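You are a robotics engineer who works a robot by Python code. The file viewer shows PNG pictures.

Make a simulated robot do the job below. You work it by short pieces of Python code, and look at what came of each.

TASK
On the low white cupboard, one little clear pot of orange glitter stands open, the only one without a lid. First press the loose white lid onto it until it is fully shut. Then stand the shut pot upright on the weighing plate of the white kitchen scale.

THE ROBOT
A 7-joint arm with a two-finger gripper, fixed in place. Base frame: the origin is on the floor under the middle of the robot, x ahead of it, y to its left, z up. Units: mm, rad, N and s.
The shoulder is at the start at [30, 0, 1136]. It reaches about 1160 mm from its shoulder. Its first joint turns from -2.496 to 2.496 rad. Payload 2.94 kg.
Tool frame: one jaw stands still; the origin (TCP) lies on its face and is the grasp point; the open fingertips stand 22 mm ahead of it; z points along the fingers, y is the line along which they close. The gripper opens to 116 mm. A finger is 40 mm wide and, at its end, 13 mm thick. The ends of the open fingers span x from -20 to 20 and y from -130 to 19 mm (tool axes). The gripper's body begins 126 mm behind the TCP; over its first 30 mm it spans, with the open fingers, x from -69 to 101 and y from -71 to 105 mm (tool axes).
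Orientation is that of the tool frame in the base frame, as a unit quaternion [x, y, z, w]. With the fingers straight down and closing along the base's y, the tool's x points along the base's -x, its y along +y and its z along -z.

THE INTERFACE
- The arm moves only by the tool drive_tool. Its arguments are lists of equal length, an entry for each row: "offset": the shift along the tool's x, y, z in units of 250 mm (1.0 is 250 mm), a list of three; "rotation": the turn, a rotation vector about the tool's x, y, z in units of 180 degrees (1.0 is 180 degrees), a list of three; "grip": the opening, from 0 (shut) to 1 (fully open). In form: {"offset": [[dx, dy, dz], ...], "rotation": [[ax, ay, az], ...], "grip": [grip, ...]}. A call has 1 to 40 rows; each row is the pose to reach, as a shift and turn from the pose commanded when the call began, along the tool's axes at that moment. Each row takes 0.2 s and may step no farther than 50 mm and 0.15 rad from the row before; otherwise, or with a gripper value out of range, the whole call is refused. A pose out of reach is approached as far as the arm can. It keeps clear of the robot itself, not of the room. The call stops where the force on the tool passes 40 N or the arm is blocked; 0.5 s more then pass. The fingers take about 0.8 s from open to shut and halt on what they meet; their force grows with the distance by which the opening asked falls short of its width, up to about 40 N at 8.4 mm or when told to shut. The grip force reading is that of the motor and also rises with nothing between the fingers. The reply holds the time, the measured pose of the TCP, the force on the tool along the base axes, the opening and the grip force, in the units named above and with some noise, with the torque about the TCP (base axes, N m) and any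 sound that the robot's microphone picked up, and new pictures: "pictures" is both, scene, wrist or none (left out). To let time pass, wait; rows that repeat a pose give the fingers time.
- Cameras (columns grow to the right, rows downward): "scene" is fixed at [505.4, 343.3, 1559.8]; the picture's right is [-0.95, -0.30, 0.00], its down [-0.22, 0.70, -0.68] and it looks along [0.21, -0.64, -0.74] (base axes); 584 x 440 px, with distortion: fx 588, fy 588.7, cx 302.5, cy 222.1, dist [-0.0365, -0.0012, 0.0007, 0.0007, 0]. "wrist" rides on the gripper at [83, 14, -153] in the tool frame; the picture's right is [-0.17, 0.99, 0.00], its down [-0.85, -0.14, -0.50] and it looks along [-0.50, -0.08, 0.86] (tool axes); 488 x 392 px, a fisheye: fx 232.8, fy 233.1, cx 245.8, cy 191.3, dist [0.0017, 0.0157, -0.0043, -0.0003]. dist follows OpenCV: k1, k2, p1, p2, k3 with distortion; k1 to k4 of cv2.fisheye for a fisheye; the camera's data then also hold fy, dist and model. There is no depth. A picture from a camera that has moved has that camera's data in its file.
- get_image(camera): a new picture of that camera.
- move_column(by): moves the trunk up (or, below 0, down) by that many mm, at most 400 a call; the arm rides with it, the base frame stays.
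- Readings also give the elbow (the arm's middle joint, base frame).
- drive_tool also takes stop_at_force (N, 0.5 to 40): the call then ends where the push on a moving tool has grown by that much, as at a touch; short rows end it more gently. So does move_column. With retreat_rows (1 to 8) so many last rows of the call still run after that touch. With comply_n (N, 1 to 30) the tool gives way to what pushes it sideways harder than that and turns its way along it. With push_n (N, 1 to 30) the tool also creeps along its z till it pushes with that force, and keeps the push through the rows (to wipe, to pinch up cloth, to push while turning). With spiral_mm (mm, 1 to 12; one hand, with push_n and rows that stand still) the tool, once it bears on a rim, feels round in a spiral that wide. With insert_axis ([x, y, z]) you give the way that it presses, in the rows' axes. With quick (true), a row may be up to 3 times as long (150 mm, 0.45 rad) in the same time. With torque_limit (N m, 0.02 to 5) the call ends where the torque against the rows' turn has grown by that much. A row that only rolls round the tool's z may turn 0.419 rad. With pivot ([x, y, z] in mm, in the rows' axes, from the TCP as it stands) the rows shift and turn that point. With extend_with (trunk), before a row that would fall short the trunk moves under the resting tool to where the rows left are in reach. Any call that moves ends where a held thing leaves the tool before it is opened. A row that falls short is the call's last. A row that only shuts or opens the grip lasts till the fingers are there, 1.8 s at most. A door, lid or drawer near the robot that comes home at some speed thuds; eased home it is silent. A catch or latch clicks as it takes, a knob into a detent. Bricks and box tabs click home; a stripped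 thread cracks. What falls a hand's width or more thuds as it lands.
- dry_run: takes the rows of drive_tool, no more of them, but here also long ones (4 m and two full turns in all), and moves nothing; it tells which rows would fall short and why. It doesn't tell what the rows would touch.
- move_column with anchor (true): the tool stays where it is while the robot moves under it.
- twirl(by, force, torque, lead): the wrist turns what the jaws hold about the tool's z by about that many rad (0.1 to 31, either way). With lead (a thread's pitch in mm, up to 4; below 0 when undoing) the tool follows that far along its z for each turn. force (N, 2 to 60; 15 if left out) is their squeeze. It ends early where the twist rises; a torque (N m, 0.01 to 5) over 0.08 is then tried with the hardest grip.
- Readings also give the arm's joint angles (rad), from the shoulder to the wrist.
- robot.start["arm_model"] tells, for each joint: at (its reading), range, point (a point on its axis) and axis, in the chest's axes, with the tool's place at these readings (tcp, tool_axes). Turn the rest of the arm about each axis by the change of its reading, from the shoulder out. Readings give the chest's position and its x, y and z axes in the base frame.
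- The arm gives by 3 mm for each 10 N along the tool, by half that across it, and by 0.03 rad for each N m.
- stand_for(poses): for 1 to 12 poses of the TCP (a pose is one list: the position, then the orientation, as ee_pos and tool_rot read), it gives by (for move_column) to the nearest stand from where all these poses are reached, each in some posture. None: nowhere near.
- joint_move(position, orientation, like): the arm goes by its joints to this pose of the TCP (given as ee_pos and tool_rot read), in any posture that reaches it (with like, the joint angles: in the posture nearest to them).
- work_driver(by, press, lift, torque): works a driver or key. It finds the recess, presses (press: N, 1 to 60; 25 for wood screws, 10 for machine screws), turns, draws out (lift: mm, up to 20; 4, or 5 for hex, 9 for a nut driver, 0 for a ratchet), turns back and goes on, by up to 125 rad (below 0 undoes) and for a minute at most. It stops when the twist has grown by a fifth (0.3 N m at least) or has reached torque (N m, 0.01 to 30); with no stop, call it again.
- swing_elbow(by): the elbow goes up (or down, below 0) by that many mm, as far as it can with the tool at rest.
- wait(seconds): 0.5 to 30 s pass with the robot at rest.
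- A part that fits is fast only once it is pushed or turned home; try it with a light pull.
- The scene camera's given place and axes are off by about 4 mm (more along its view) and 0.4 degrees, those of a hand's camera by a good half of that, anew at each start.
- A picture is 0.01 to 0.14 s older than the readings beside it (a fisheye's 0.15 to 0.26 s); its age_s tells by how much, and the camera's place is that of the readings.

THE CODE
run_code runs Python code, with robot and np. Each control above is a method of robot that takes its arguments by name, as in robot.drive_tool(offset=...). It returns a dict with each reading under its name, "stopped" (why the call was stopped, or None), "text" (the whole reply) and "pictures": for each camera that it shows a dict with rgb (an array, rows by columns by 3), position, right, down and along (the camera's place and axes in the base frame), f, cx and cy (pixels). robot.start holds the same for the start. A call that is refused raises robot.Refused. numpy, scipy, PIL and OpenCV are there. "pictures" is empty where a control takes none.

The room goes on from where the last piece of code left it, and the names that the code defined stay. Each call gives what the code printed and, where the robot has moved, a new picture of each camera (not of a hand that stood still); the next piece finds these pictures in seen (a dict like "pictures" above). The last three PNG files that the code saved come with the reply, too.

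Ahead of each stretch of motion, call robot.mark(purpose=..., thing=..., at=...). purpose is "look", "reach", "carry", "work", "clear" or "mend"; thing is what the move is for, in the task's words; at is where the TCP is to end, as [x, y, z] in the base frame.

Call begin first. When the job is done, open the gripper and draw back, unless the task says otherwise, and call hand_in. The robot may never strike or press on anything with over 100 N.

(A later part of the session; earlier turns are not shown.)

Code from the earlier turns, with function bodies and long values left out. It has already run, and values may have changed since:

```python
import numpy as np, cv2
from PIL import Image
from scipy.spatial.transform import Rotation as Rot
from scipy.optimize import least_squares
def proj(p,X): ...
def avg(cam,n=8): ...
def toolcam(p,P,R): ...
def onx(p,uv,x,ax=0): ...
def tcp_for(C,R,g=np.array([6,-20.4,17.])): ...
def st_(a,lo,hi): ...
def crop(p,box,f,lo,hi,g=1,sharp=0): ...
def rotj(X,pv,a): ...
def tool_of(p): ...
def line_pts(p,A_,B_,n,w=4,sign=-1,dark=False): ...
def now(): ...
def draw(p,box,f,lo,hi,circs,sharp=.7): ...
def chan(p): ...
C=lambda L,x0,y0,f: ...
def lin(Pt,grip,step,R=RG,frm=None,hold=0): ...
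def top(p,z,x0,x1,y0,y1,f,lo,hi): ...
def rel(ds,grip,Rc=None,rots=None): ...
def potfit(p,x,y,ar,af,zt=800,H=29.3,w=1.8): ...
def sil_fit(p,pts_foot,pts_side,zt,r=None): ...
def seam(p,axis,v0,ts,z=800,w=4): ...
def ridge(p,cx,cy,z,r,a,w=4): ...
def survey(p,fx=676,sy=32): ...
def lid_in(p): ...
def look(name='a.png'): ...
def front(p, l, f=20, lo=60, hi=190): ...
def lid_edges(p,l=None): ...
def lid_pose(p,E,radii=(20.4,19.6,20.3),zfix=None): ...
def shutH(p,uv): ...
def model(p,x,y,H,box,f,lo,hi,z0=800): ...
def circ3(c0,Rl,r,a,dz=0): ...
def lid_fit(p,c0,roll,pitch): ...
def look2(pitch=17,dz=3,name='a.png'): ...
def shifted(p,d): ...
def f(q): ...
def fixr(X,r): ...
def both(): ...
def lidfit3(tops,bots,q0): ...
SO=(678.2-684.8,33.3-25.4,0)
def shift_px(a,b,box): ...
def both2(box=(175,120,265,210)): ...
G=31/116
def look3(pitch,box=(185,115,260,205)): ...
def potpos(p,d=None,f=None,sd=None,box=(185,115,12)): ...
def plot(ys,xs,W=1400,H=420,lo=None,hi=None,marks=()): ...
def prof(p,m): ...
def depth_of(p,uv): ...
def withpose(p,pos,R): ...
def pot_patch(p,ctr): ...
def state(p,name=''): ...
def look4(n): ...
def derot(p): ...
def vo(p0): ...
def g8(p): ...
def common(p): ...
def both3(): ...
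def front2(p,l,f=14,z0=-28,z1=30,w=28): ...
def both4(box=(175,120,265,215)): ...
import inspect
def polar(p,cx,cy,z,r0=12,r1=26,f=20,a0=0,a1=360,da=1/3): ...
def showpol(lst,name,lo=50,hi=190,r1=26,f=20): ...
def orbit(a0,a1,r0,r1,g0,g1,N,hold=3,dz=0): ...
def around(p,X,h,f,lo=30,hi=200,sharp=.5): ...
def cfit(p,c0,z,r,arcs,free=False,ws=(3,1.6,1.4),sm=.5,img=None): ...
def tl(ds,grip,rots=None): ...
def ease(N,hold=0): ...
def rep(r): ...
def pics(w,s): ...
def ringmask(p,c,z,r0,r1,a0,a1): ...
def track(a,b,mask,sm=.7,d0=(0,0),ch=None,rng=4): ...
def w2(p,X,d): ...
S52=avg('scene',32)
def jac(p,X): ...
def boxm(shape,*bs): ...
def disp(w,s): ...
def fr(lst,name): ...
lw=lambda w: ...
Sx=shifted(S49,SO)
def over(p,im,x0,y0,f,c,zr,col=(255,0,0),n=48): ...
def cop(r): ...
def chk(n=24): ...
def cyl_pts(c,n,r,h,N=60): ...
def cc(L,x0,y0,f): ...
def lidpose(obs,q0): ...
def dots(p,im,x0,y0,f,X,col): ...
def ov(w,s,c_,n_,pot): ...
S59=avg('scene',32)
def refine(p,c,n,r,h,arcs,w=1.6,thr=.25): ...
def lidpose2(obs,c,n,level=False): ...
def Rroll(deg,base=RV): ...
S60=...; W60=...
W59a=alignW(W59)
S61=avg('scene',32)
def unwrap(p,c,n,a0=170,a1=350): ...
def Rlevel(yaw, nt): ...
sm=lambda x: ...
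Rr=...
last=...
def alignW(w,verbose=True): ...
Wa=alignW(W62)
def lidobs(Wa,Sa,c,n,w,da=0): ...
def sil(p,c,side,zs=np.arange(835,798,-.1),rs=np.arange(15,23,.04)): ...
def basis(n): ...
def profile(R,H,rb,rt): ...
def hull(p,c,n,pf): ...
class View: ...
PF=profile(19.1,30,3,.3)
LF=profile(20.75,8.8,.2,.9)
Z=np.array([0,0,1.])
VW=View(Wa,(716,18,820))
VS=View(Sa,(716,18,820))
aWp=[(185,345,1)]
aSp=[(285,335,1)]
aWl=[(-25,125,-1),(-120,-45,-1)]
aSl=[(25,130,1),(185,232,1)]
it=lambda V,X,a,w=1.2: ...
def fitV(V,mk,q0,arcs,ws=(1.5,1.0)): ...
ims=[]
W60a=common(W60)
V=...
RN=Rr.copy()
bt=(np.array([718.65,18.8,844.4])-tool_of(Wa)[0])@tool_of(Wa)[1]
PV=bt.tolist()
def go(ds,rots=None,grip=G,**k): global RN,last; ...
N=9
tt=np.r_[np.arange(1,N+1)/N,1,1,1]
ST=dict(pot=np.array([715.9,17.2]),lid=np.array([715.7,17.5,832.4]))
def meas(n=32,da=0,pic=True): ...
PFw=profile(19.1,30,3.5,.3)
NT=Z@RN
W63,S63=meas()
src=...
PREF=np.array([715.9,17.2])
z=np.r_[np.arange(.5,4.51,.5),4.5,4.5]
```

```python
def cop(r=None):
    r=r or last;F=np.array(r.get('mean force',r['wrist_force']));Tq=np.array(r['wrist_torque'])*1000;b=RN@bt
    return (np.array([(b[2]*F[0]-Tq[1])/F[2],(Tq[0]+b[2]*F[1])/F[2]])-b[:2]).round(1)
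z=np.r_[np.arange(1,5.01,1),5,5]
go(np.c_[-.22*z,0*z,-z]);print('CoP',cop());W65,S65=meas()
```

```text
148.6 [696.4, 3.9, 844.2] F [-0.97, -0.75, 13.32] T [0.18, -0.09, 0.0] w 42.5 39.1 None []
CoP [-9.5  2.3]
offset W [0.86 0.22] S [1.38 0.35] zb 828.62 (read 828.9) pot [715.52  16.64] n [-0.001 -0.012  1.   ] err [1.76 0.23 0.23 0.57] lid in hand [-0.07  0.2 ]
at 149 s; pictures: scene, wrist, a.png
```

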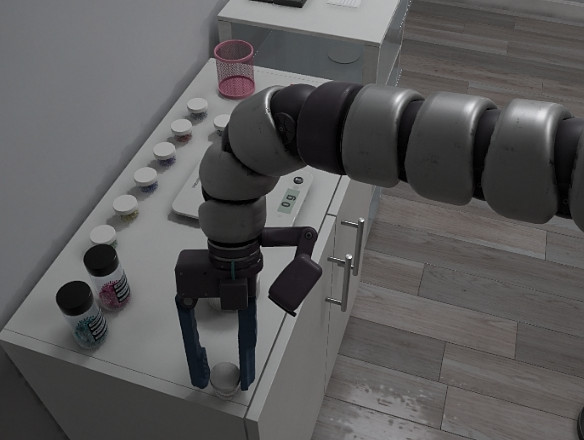

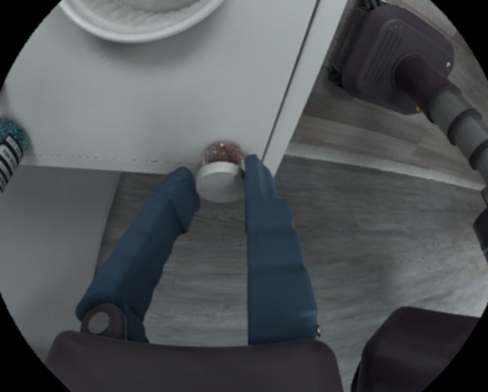

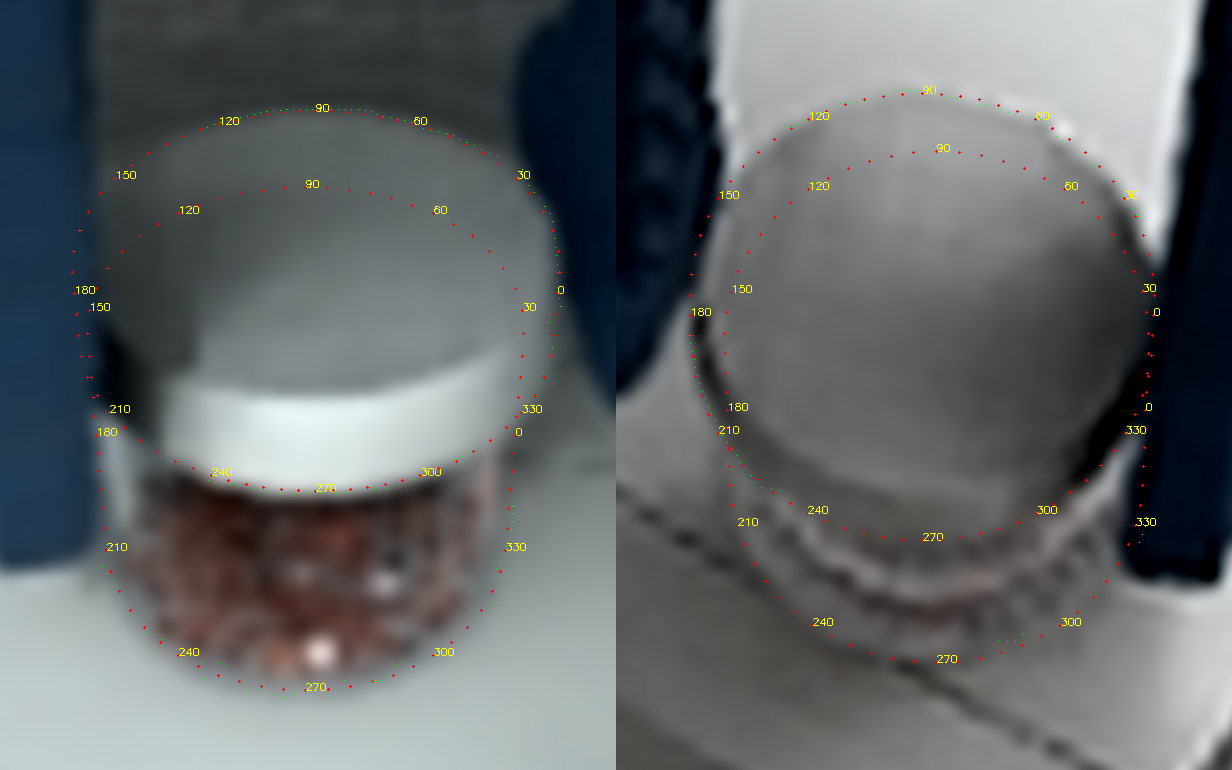

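```python
u=ease(7,2)
go(np.c_[0*u,0*u,3*np.clip(u*4,0,1)],u[:,None]*np.array([0,0,-.35]));print('CoP',cop());W66,S66=meas(da=-10)
Image.fromarray(np.hstack([crop(w,(190,135,255,180),11,20,170,1,.5) for w in (W65,W66)])).save('b.png')
```

```text
150.5 [691.5, 11.0, 844.5] F [-0.79, -0.88, 7.31] T [0.04, -0.08, -0.02] w 42.5 38.7 None []
CoP [-7.8  1.9]
offset W [ 0.57 -1.02] S [-1.77 -1.02] zb 829.5 (read 829.6) pot [716.49  17.19] n [-0.001 -0.013  1.   ] err [6.45 0.32 0.21 0.47] lid in hand [0.21 0.22]
at 151 s; pictures: scene, wrist, a.png, b.png
```

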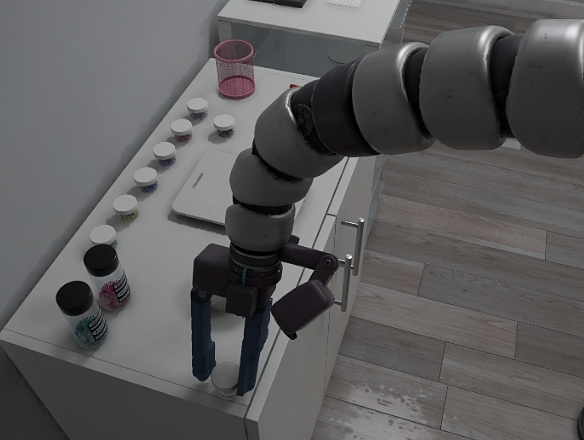

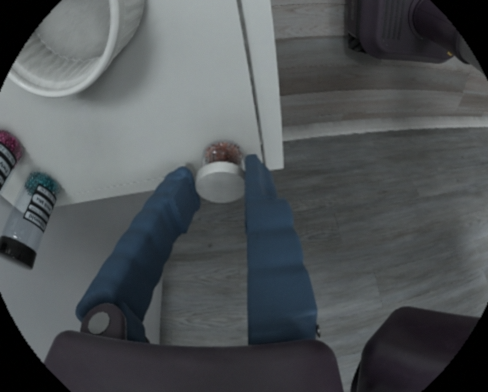

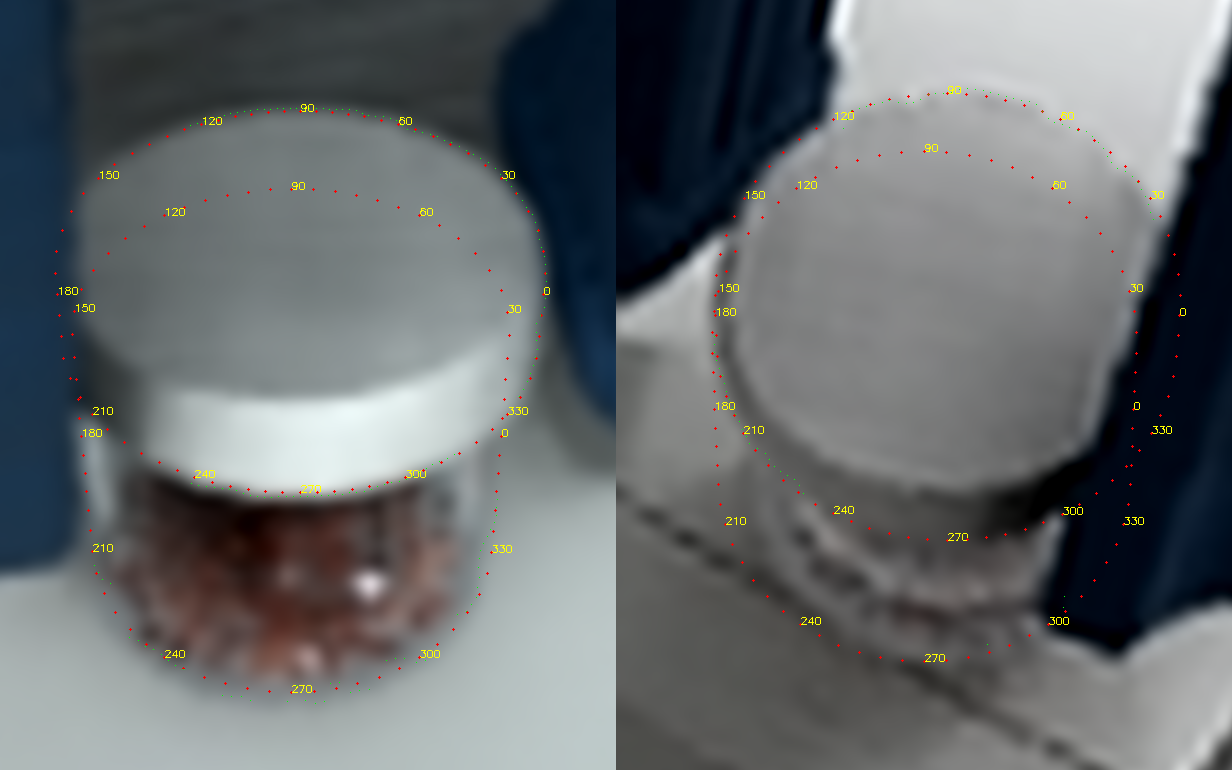

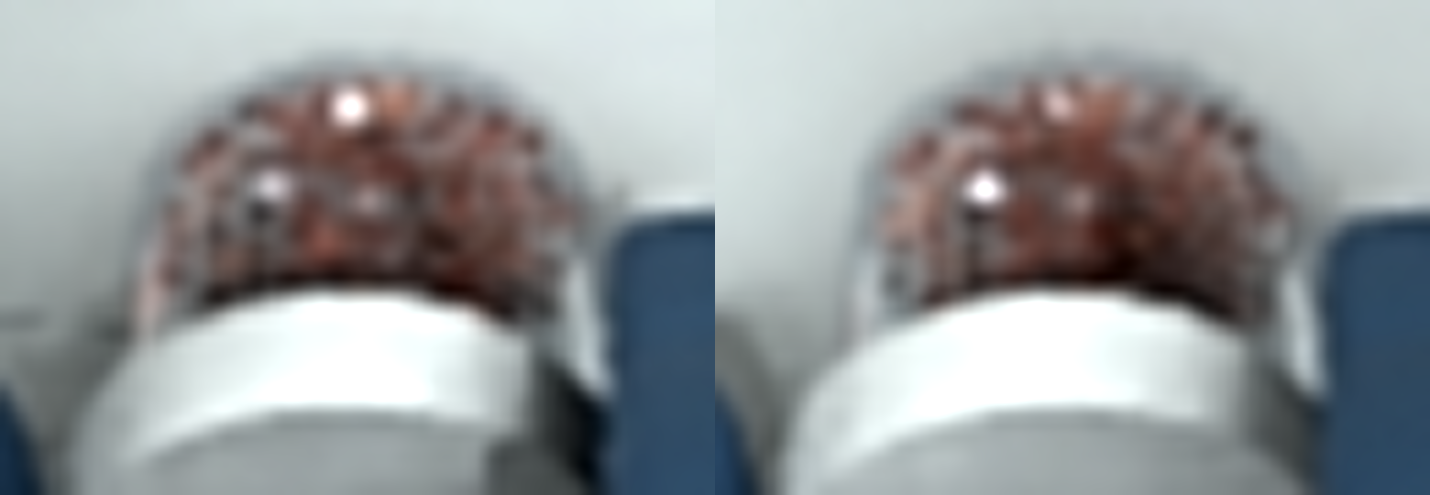

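```python
mG=boxm(W66['rgb'].shape,(206,141,240,156));mL=boxm(W66['rgb'].shape,(203,163,230,176))
def quick(n=12,ref=None):
    w=avg('wrist',n);P,R=tool_of(w);lb=P+R@bt;ref=ref or W66
    print('lid bottom (read)',lb.round(1),'n',(R@NT).round(3),'pot px',track(ref,w,mG,rng=8),'lid px',track(ref,w,mL,rng=2))
    Image.fromarray(np.hstack([crop(x,(185,125,260,210),9,20,170,1,.5) for x in (ref,w)])).save('b.png');return w
z=np.r_[np.linspace(1.5,10.5,7),10.5,10.5]
go(np.c_[-.25*z,-.08*z,-z],z[:,None]/10.5*np.array([-.008,.003,0]));print('CoP',cop());W67=quick()
```

```text
153.1 [690.2, 9.0, 836.1] F [2.35, -1.31, 16.39] T [0.11, -0.25, 0.0] w 40.3 39.0 None []
CoP [-7.2  2.7]
lid bottom (read) [710.9  14.3 821. ] n [-0.004 -0.007  1.   ] pot px (array([1.51, 6.94]), 10.98) lid px (array([-1.58,  4.45]), 5.97)
at 153 s; pictures: scene, wrist, b.png
```

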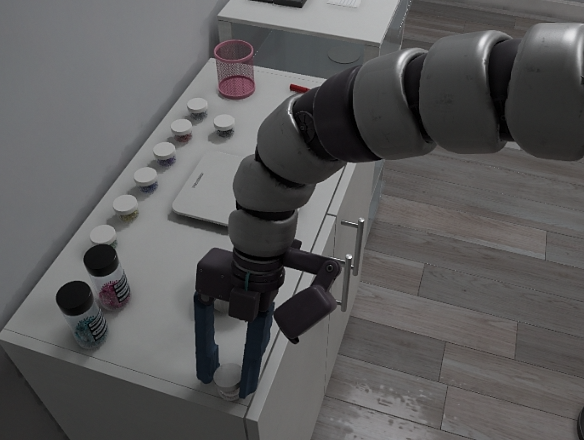

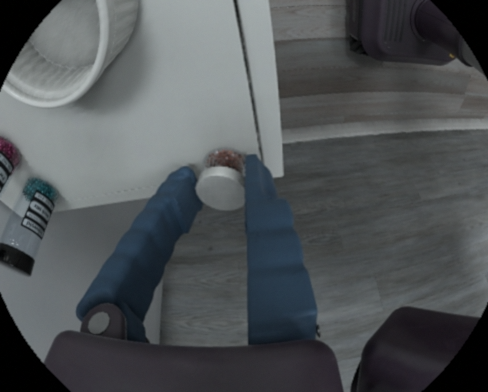

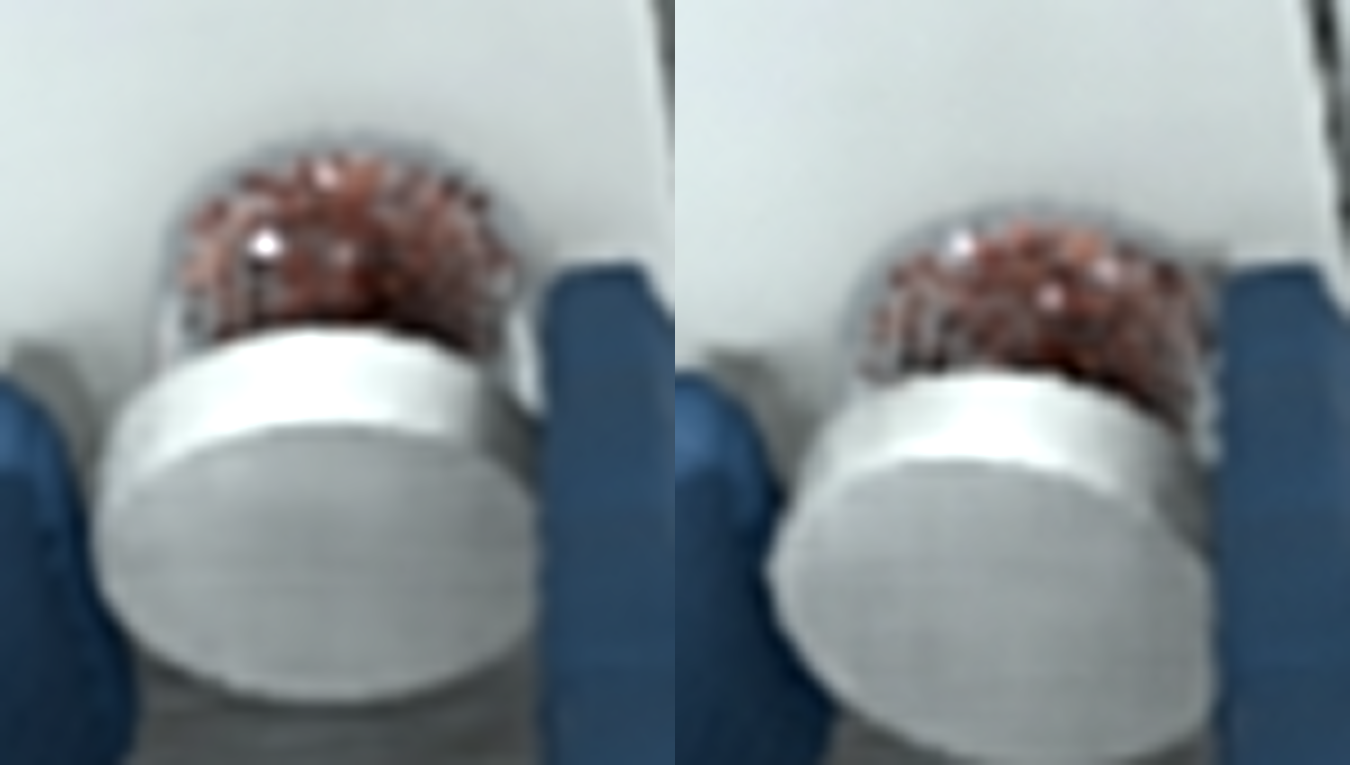

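```python
print(last['text'])
W67=avg('wrist',32);S67=avg('scene',32)
def alignW(w,verbose=True):
    fx=np.median(seam(w,0,677,np.arange(-70,-25,3),w=6));sy=np.median(seam(w,1,33,np.arange(770,860,4)))
    if verbose: print('seams',fx,sy)
    return shifted(w,(678.2-fx,33.3-sy,0))
Wa=alignW(shifted(W67,(0,0,2)));Sa=shifted(S67,SO)
VW=View(Wa,(716,18,820));VS=View(Sa,(716,18,820))
Image.fromarray(np.hstack([VW.pic([],30,190,z1=36,w=32),VS.pic([],20,150,z1=36,w=32)])).save('c.png');pics(W67,S67)
```

```text
time: 153.1
ee_pos: [690.2, 9.0, 836.1]
tool_rot: [0.693, -0.692, -0.137, -0.147]
wrist_force: [2.3, -0.6, 13.8]
mean force: [2.35, -1.31, 16.39]
wrist_torque: [0.11, -0.25, 0.0]
grip_width: 40.3
grasp_force: 39.0
joint angles: [0.103, 0.524, 0.061, 0.147, 0.447, 0.368, -2.025]
elbow: [513.3, -86.7, 1266.9]
joints allow a turn about the tool's z of: [5.061, -1.396]
trunk travel left (down, up): [-327.0, 163.0]
chest position: [2.0, -0.6, 1232.7]
chest axes: [[1.0, 0.0, -0.0017], [0.0, 1.0, 0.0005], [0.0017, -0.0005, 1.0]]
stops so far: 1, the hardest at 49 N
seams 676.0 34.8
at 153 s; pictures: c.png, a.png, b.png
```

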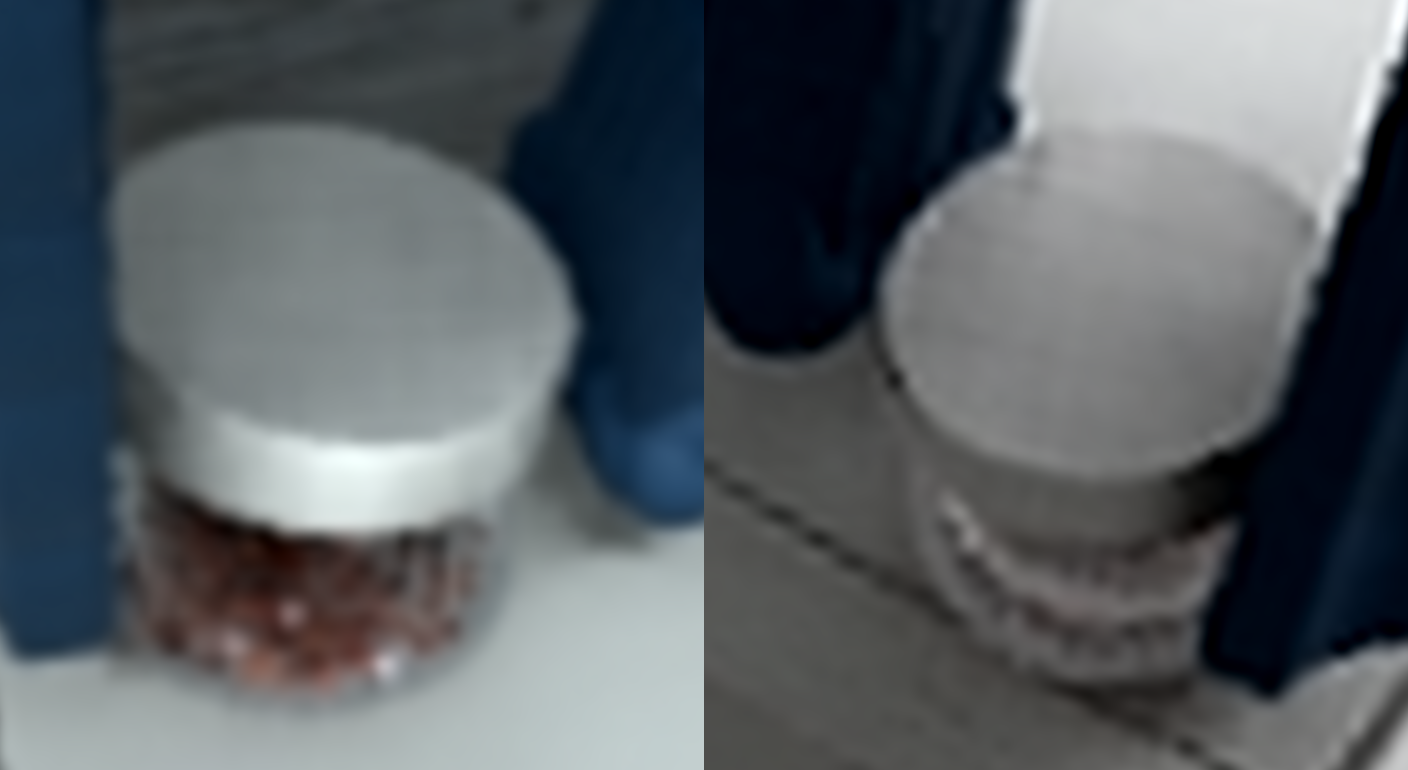

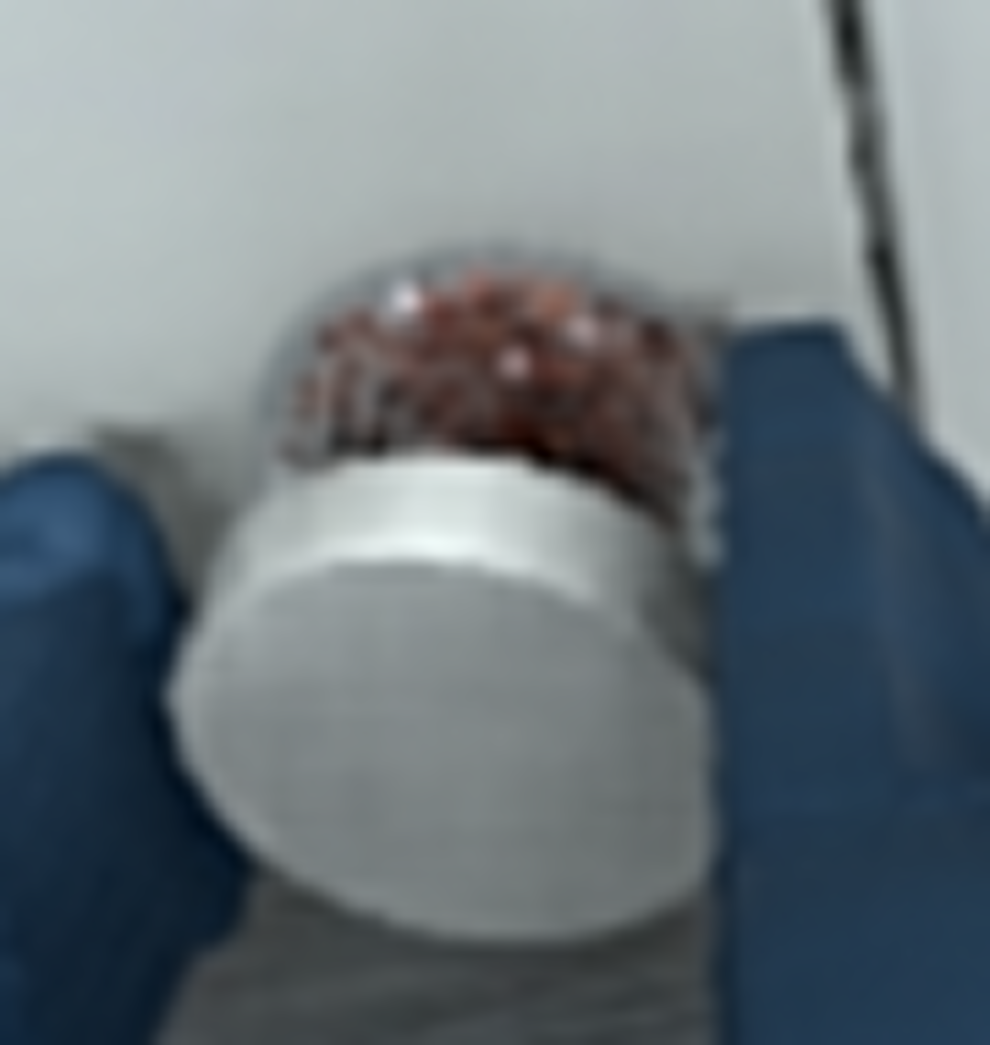

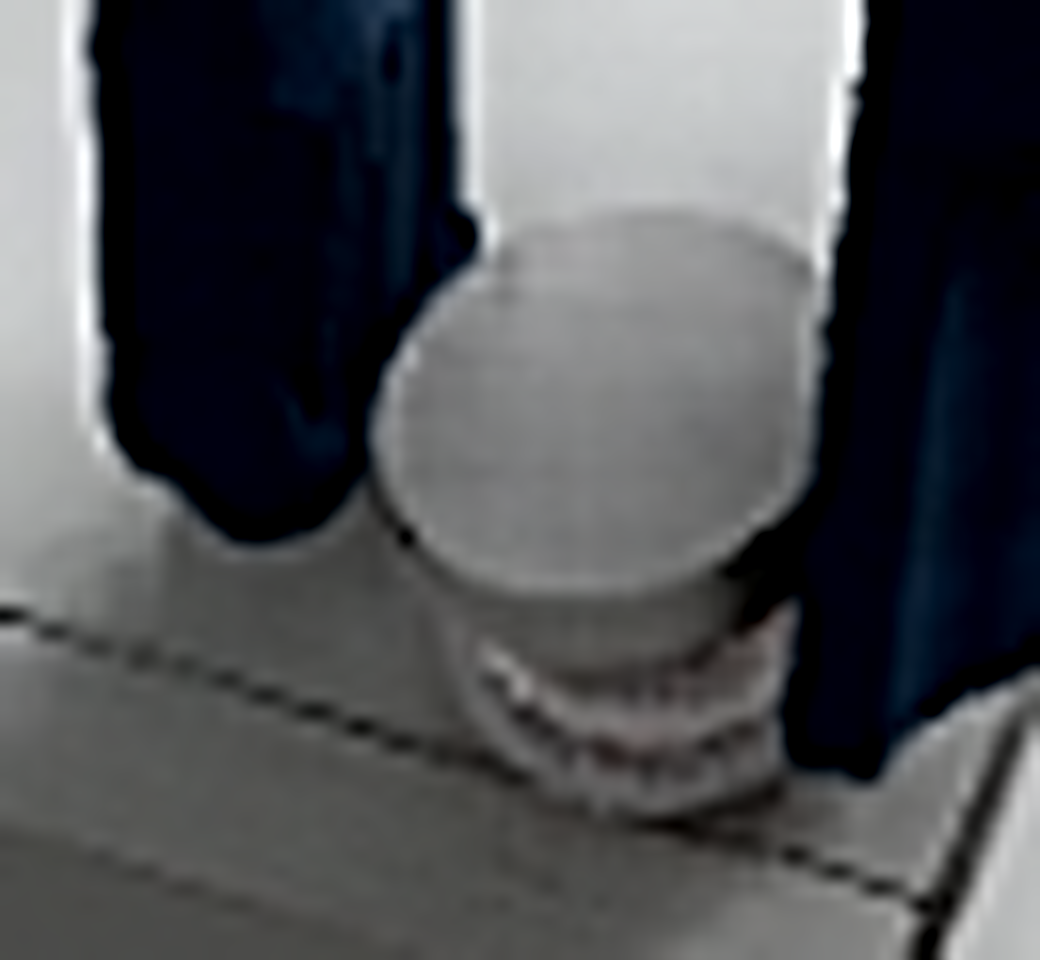

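```python
wt=cc([(172,700),(190,645),(235,598),(310,568),(400,560),(490,570),(570,595),(640,635),(195,780),(250,845),(330,895),(430,930),(530,942),(630,932),(690,910)],180,125,11)
wb=cc([(320,465),(400,453),(480,455),(560,472),(630,502)],180,125,11)
st=cc([(378,430),(395,350),(440,290),(500,245),(580,216),(660,210),(740,225),(800,262),(420,530),(490,580),(580,596),(670,585),(750,540),(805,485)],190,350,16)
sb=cc([(440,605),(520,662),(600,676),(680,660),(750,625)],190,350,16)
c5,n5,e=lidpose([(Wa,wt,0,20.3),(Wa,wb,8.7,20.7),(Sa,st,0,20.3),(Sa,sb,8.7,20.7)],[714,14,835,.15,-.1])
print(c5.round(1),n5.round(3),np.degrees(np.arccos(n5[2])),np.degrees(np.arctan2(n5[1],n5[0])),e,'bottom centre',(c5-8.7*n5).round(1))
pW,_=fitV(VW,lambda q:hull(Wa,[q[0],q[1],800],Z,PFw),[711,15],[(225,340,1)],ws=(3,2,1.2,1));print(pW,tool_of(Wa)[0])
ov(Wa,Sa,c5,n5,pW)
```

```text
[713.2  14.7 836.5] [ 0.153 -0.141  0.978] 12.010366543233948 -42.689760839945826 0.6880263428219076 bottom centre [711.8  15.9 828. ]
[711.24687961  15.64708388] [692.62865096   7.373914   837.85614906]
at 153 s; pictures: a.png, b.png
```

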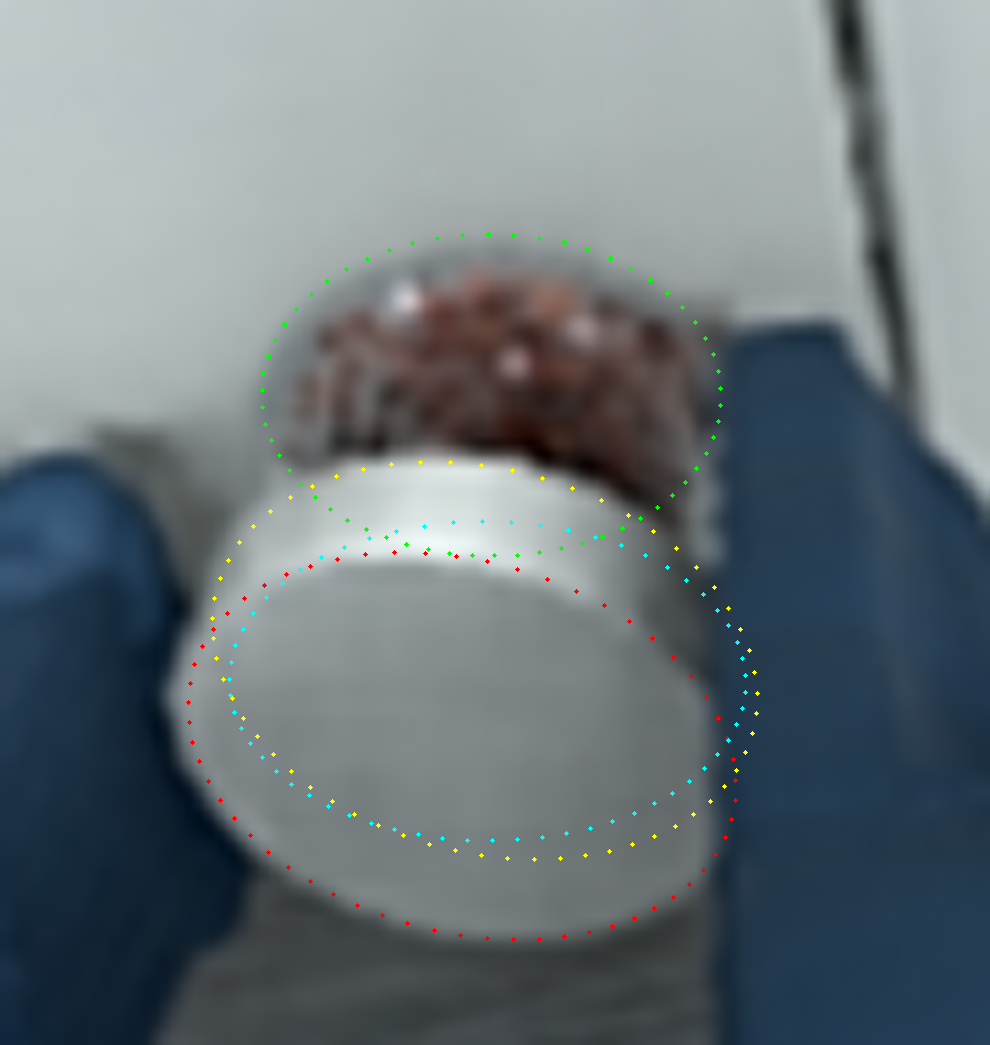

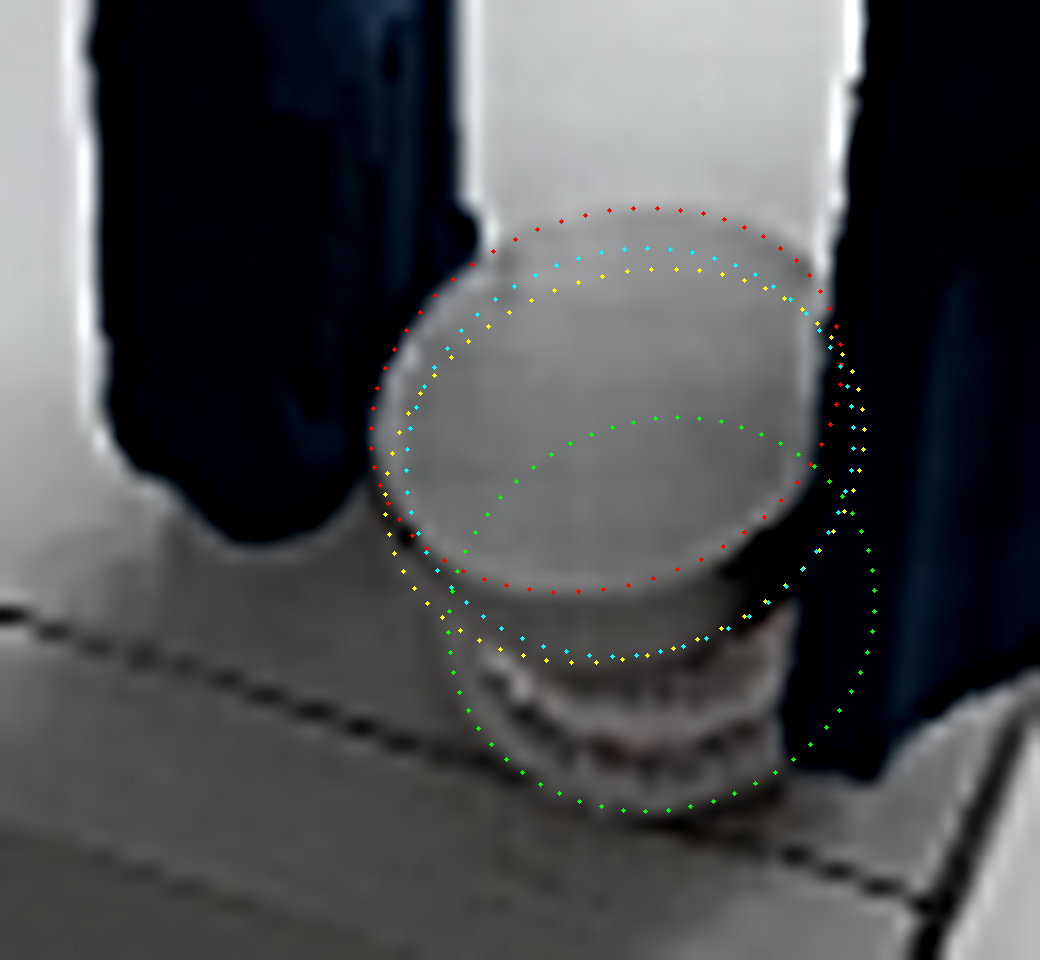

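```python
P,R=tool_of(Wa);bt=(c5-8.7*n5-P)@R;PV=bt.tolist();NT=n5@R;print(bt.round(1))
z=np.r_[np.linspace(1,7,6),7,7,7]
go(np.c_[.2*z,.08*z,z])
def full(n=32,sarcs=((35,110,1),(182,215,1)),parcs=((225,340,1),)):
    w=avg('wrist',n);s=avg('scene',n);Wa=alignW(w,False);Sa=shifted(s,SO);P,R=tool_of(Wa);n_=R@NT;lb=P+R@bt
    VW=View(Wa,(712,16,820));VS=View(Sa,(712,16,820));pics(w,s)
    pW,_=fitV(VW,lambda q:hull(Wa,[q[0],q[1],800],Z,PFw),lb[:2],parcs,ws=(3,2,1.2,1))
    print('lid',lb.round(2),n_.round(3),'pot',pW.round(2),'offset',(lb[:2]-pW).round(2))
    Image.fromarray(np.hstack([VW.pic([it(VW,hull(s,np.r_[pW,800],Z,PFw),parcs),it(VW,hull(s,lb,n_,LF),aWl)],30,190,z1=36),VS.pic([it(VS,hull(s,np.r_[pW,800],Z,PF),aSp),it(VS,hull(s,lb,n_,LF),sarcs)],20,150,z1=36)])).save('c.png')
    return w,s
W68,S68=full()
mG=boxm(W66['rgb'].shape,(209,148,242,163));mL=boxm(W66['rgb'].shape,(203,171,232,183))
print('pot px',track(W67,W68,mG,rng=5),'lid px',track(W67,W68,mL,rng=3))
```

```text
[ -3.9 -19.   12.8]
155.0 [691.0, 11.9, 839.0] F [-0.35, 0.11, -0.04] T [0.02, -0.01, -0.02] w 40.3 38.6 None []
lid [711.78  19.82 828.35] [ 0.162 -0.137  0.977] pot [711.05  19.11] offset [0.73 0.71]
pot px (array([ 0.06, -0.82]), 6.78) lid px (array([ 0.38, -0.05]), 1.34)
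at 155 s; pictures: scene, wrist, a.png, b.png, c.png
```

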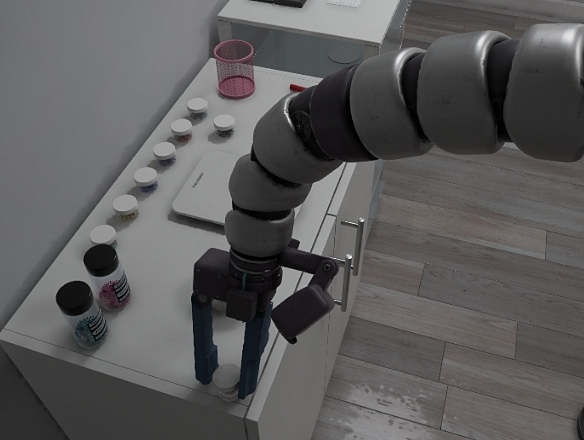

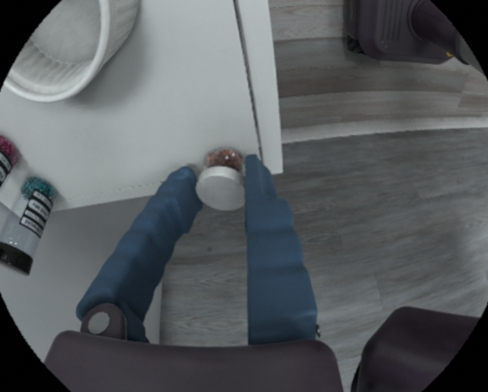

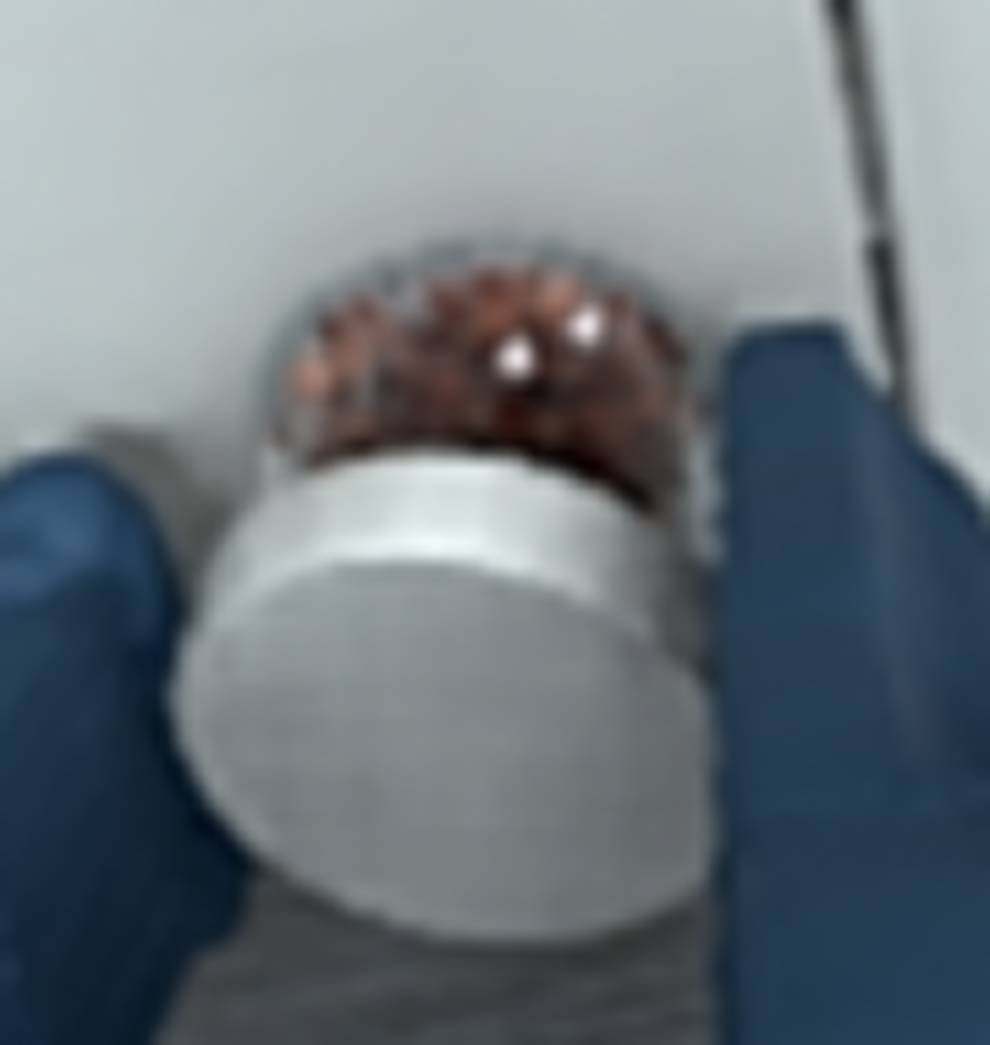

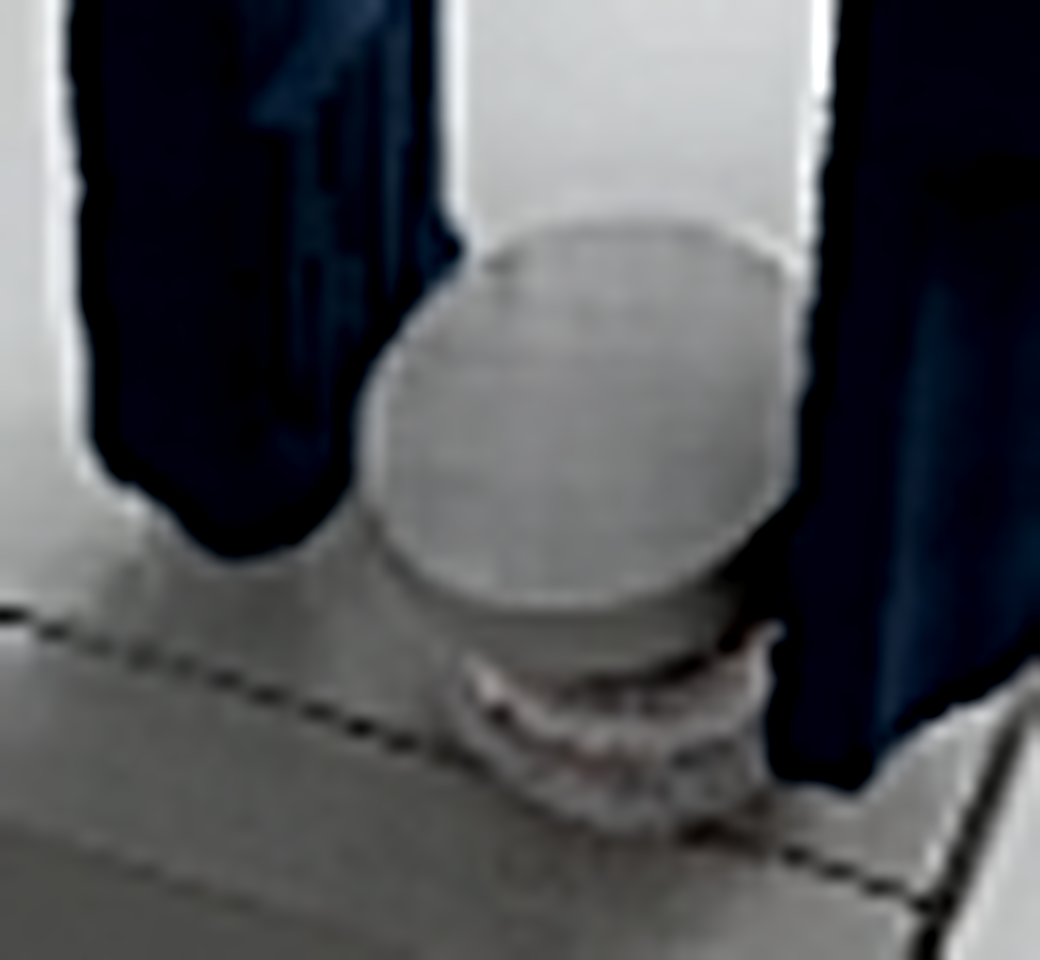

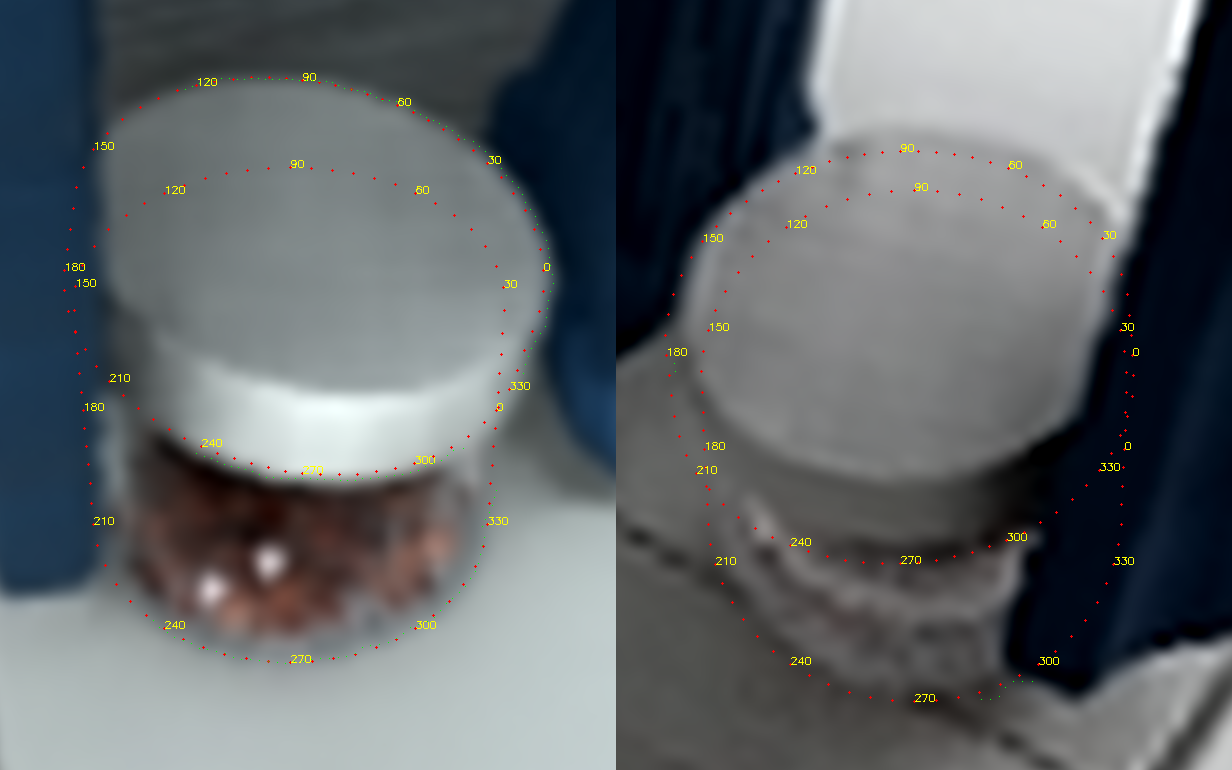

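```python
Image.fromarray(np.hstack([crop(w,(195,135,255,180),8,20,150,.8,1) for w in (W66,W67,W68)])).save('a.png')
Image.fromarray(np.hstack([crop(s,(205,358,250,408),11,15,110,.8,1) for s in (S66,S67,S68)])).save('b.png')
```

```text
at 155 s; pictures: a.png, b.png
```

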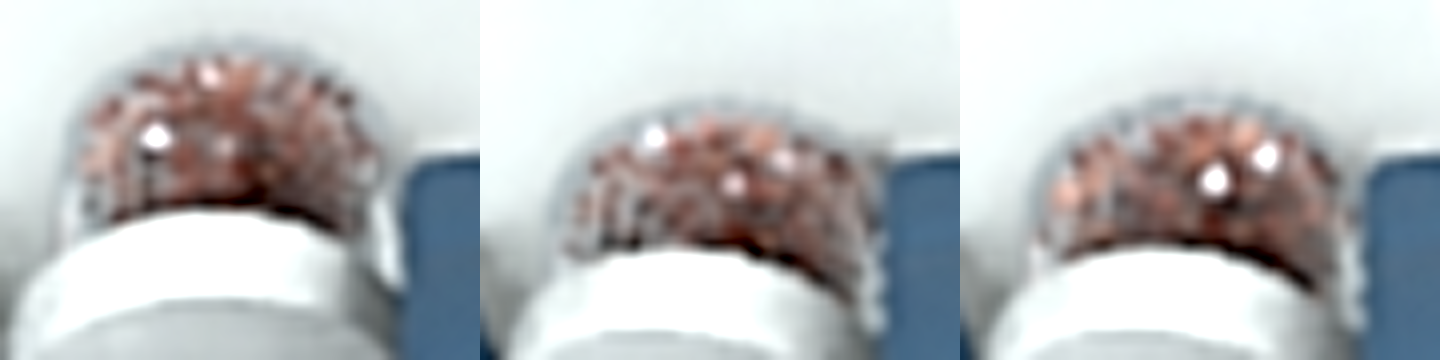

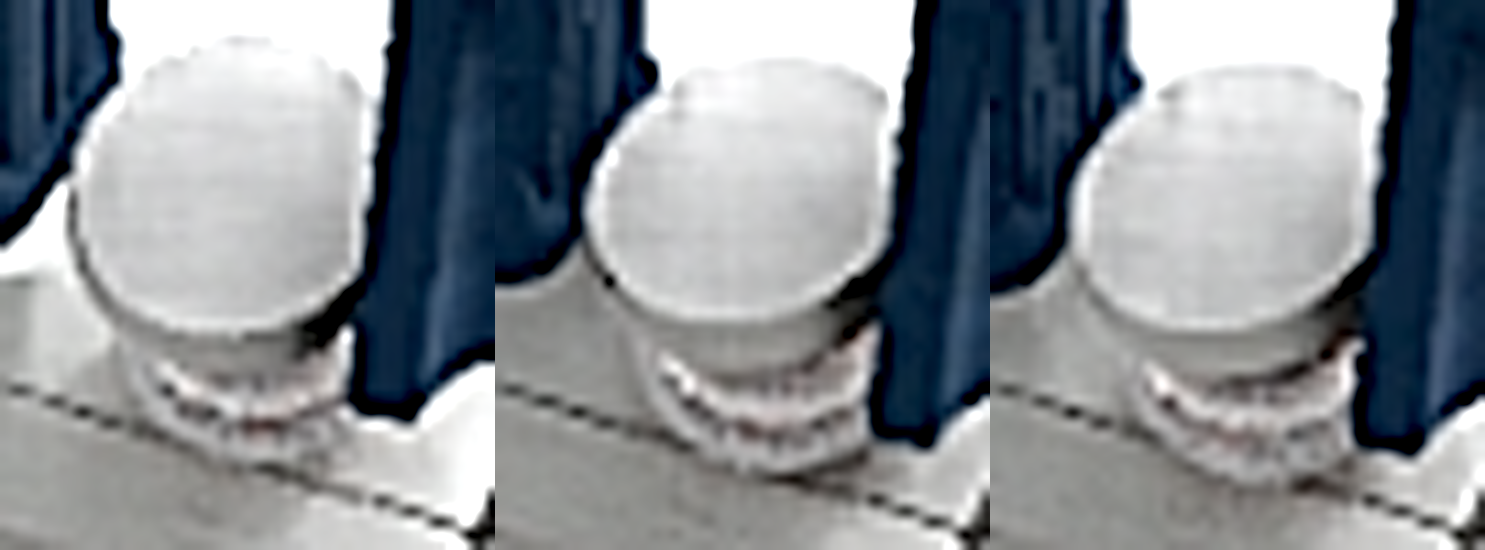

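```python
def joint(w,s,lb,n_,pot,aWl_=((-25,140,-1),(-125,-50,-1)),aSl_=((35,110,1),),aWp_=((230,340,1),),aSp_=((215,280,-1),),tW=((235,315,1),),tS=((40,165,-1),),fixn=None,pic=True,use_seam=True,Rl=20.85):
    Wa=alignW(w,False);Sa=shifted(s,SO);LF=profile(Rl,9,.2,.9)
    ky=(33.3-Wa['position'][1])/(800-Wa['position'][2]);kx=(678.2-Wa['position'][0])/(800-Wa['position'][2])
    q=np.r_[lb,20*n_[0]/n_[2],20*n_[1]/n_[2],pot,0,0,0]
    N_=lambda q:np.array([q[3]/20,q[4]/20,1])/np.linalg.norm([q[3]/20,q[4]/20,1])
    ring=np.array([[Rl-.45,8.8]])
    VW=View(Wa,np.r_[pot,820]);VS=View(Sa,np.r_[pot,820])
    def conv(V,arcs,X3,c,n):  # arcs about the lid's axis -> picture angles
        a,b,_=basis(n);o=V.xy(X3).mean(0);out=[]
        for a0,a1,sg in arcs:
            t=np.radians([a0,a1]);p=V.xy(c+8.8*n+20.4*(np.cos(t)[:,None]*a+np.sin(t)[:,None]*b))-o;g=np.degrees(np.arctan2(p[:,1],p[:,0]))%360
            out.append((g[0],g[1] if g[1]>g[0] else g[1]+360,sg))
        return out
    its=[(VW,lambda q:hull(0,q[:3]-q[7:],N_(q),LF),aWl_,1),(VW,lambda q:hull(0,q[:3]-q[7:],N_(q),ring),conv(VW,tW,hull(0,lb,n_,ring),lb,n_),.7),
         (VW,lambda q:hull(0,np.r_[q[5:7],800]-q[7:],Z,PFw),aWp_,.7),(VS,lambda q:hull(0,q[:3],N_(q),LF),aSl_,.7),
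         (VS,lambda q:hull(0,q[:3],N_(q),ring),conv(VS,tS,hull(0,lb,n_,ring),lb,n_),.5),(VS,lambda q:hull(0,np.r_[q[5:7],800],Z,PFw),aSp_,.4)]
    its=[i for i in its if len(i[2])]
    for w_ in (2.5,1.5,1.1,1):
        A=[];b=[];Es=[]
        for V,mk,arcs,wt_ in its:
            o,E=V.edges(mk(q),arcs,w_);Es.append((o,E))
            if len(E)==0: continue
            r0=V.rad(mk(q),o,E[:,0]);A.append(wt_*np.stack([(V.rad(mk(q+e*.05),o,E[:,0])-r0)/.05 for e in np.eye(10)],1));b.append(wt_*(E[:,1]-r0))
        C_=np.zeros((3,10));C_[0,7]=1;C_[0,9]=-kx;C_[1,8]=1;C_[1,9]=-ky;C_[2,9]=.4;C_*=.8 if use_seam else .2;A.append(C_);b.append(-C_@q)
        A=np.vstack(A);b=np.concatenate(b);r=least_squares(lambda d:A@d-b,np.zeros(10),jac=lambda d:A.copy(),loss='soft_l1',f_scale=.2);q=q+r.x
    n=N_(q)
    print('lid',q[:3].round(2),'n',n.round(3),'tilt %.1f az %.0f'%(np.degrees(np.arccos(n[2])),np.degrees(np.arctan2(n[1],n[0]))),'pot',q[5:7].round(2),'offset',(q[:2]-q[5:7]).round(2),'shift',q[7:].round(1),'err %.2f'%np.std(r.fun))
    if pic: Image.fromarray(np.hstack([V0.pic([(mk(q),E) for (V,mk,_,_),E in zip(its,Es) if V is V0],lo,hi,z1=36) for V0,lo,hi in ((VW,30,190),(VS,20,150))])).save('c.png')
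    return q[:3],n,q[5:7],shifted(Wa,q[7:])
J67=joint(W67,S67,np.array([711.8,15.9,828]),n5,np.array([711.2,15.6]))
J66=joint(W66,S66,np.array([714.7,16.2,829]),Z,np.array([714.2,16.5]))
J65=joint(W65,S65,np.array([716.8,17,829]),Z,np.array([715.7,16.7]),aSl_=((25,130,1),(185,225,1)),tS=(),aWp_=((200,345,1),),tW=((250,320,1),))
J68=joint(W68,S68,np.array([712,18,829]),n5,np.array([711.5,17.5]))
```

```text
lid [711.41  15.45 827.26] n [ 0.151 -0.111  0.982] tilt 10.8 az -36 pot [710.63  15.92] offset [ 0.77 -0.47] shift [ 0.2  2.8 -1. ] err 0.23
lid [714.86  15.38 828.85] n [-0.006  0.021  1.   ] tilt 1.3 az 107 pot [713.64  15.84] offset [ 1.22 -0.46] shift [ 1.3  2.2 -3.6] err 0.26
lid [716.93  16.6  827.45] n [-0.034  0.024  0.999] tilt 2.4 az 144 pot [716.33  16.61] offset [ 0.6  -0.01] shift [ 0.9  2.7 -4.3] err 0.31
lid [711.99  17.3  828.2 ] n [ 0.163 -0.114  0.98 ] tilt 11.5 az -35 pot [711.17  17.63] offset [ 0.82 -0.33] shift [ 0.7  0.2 -2. ] err 0.24
at 155 s; pictures: c.png
```

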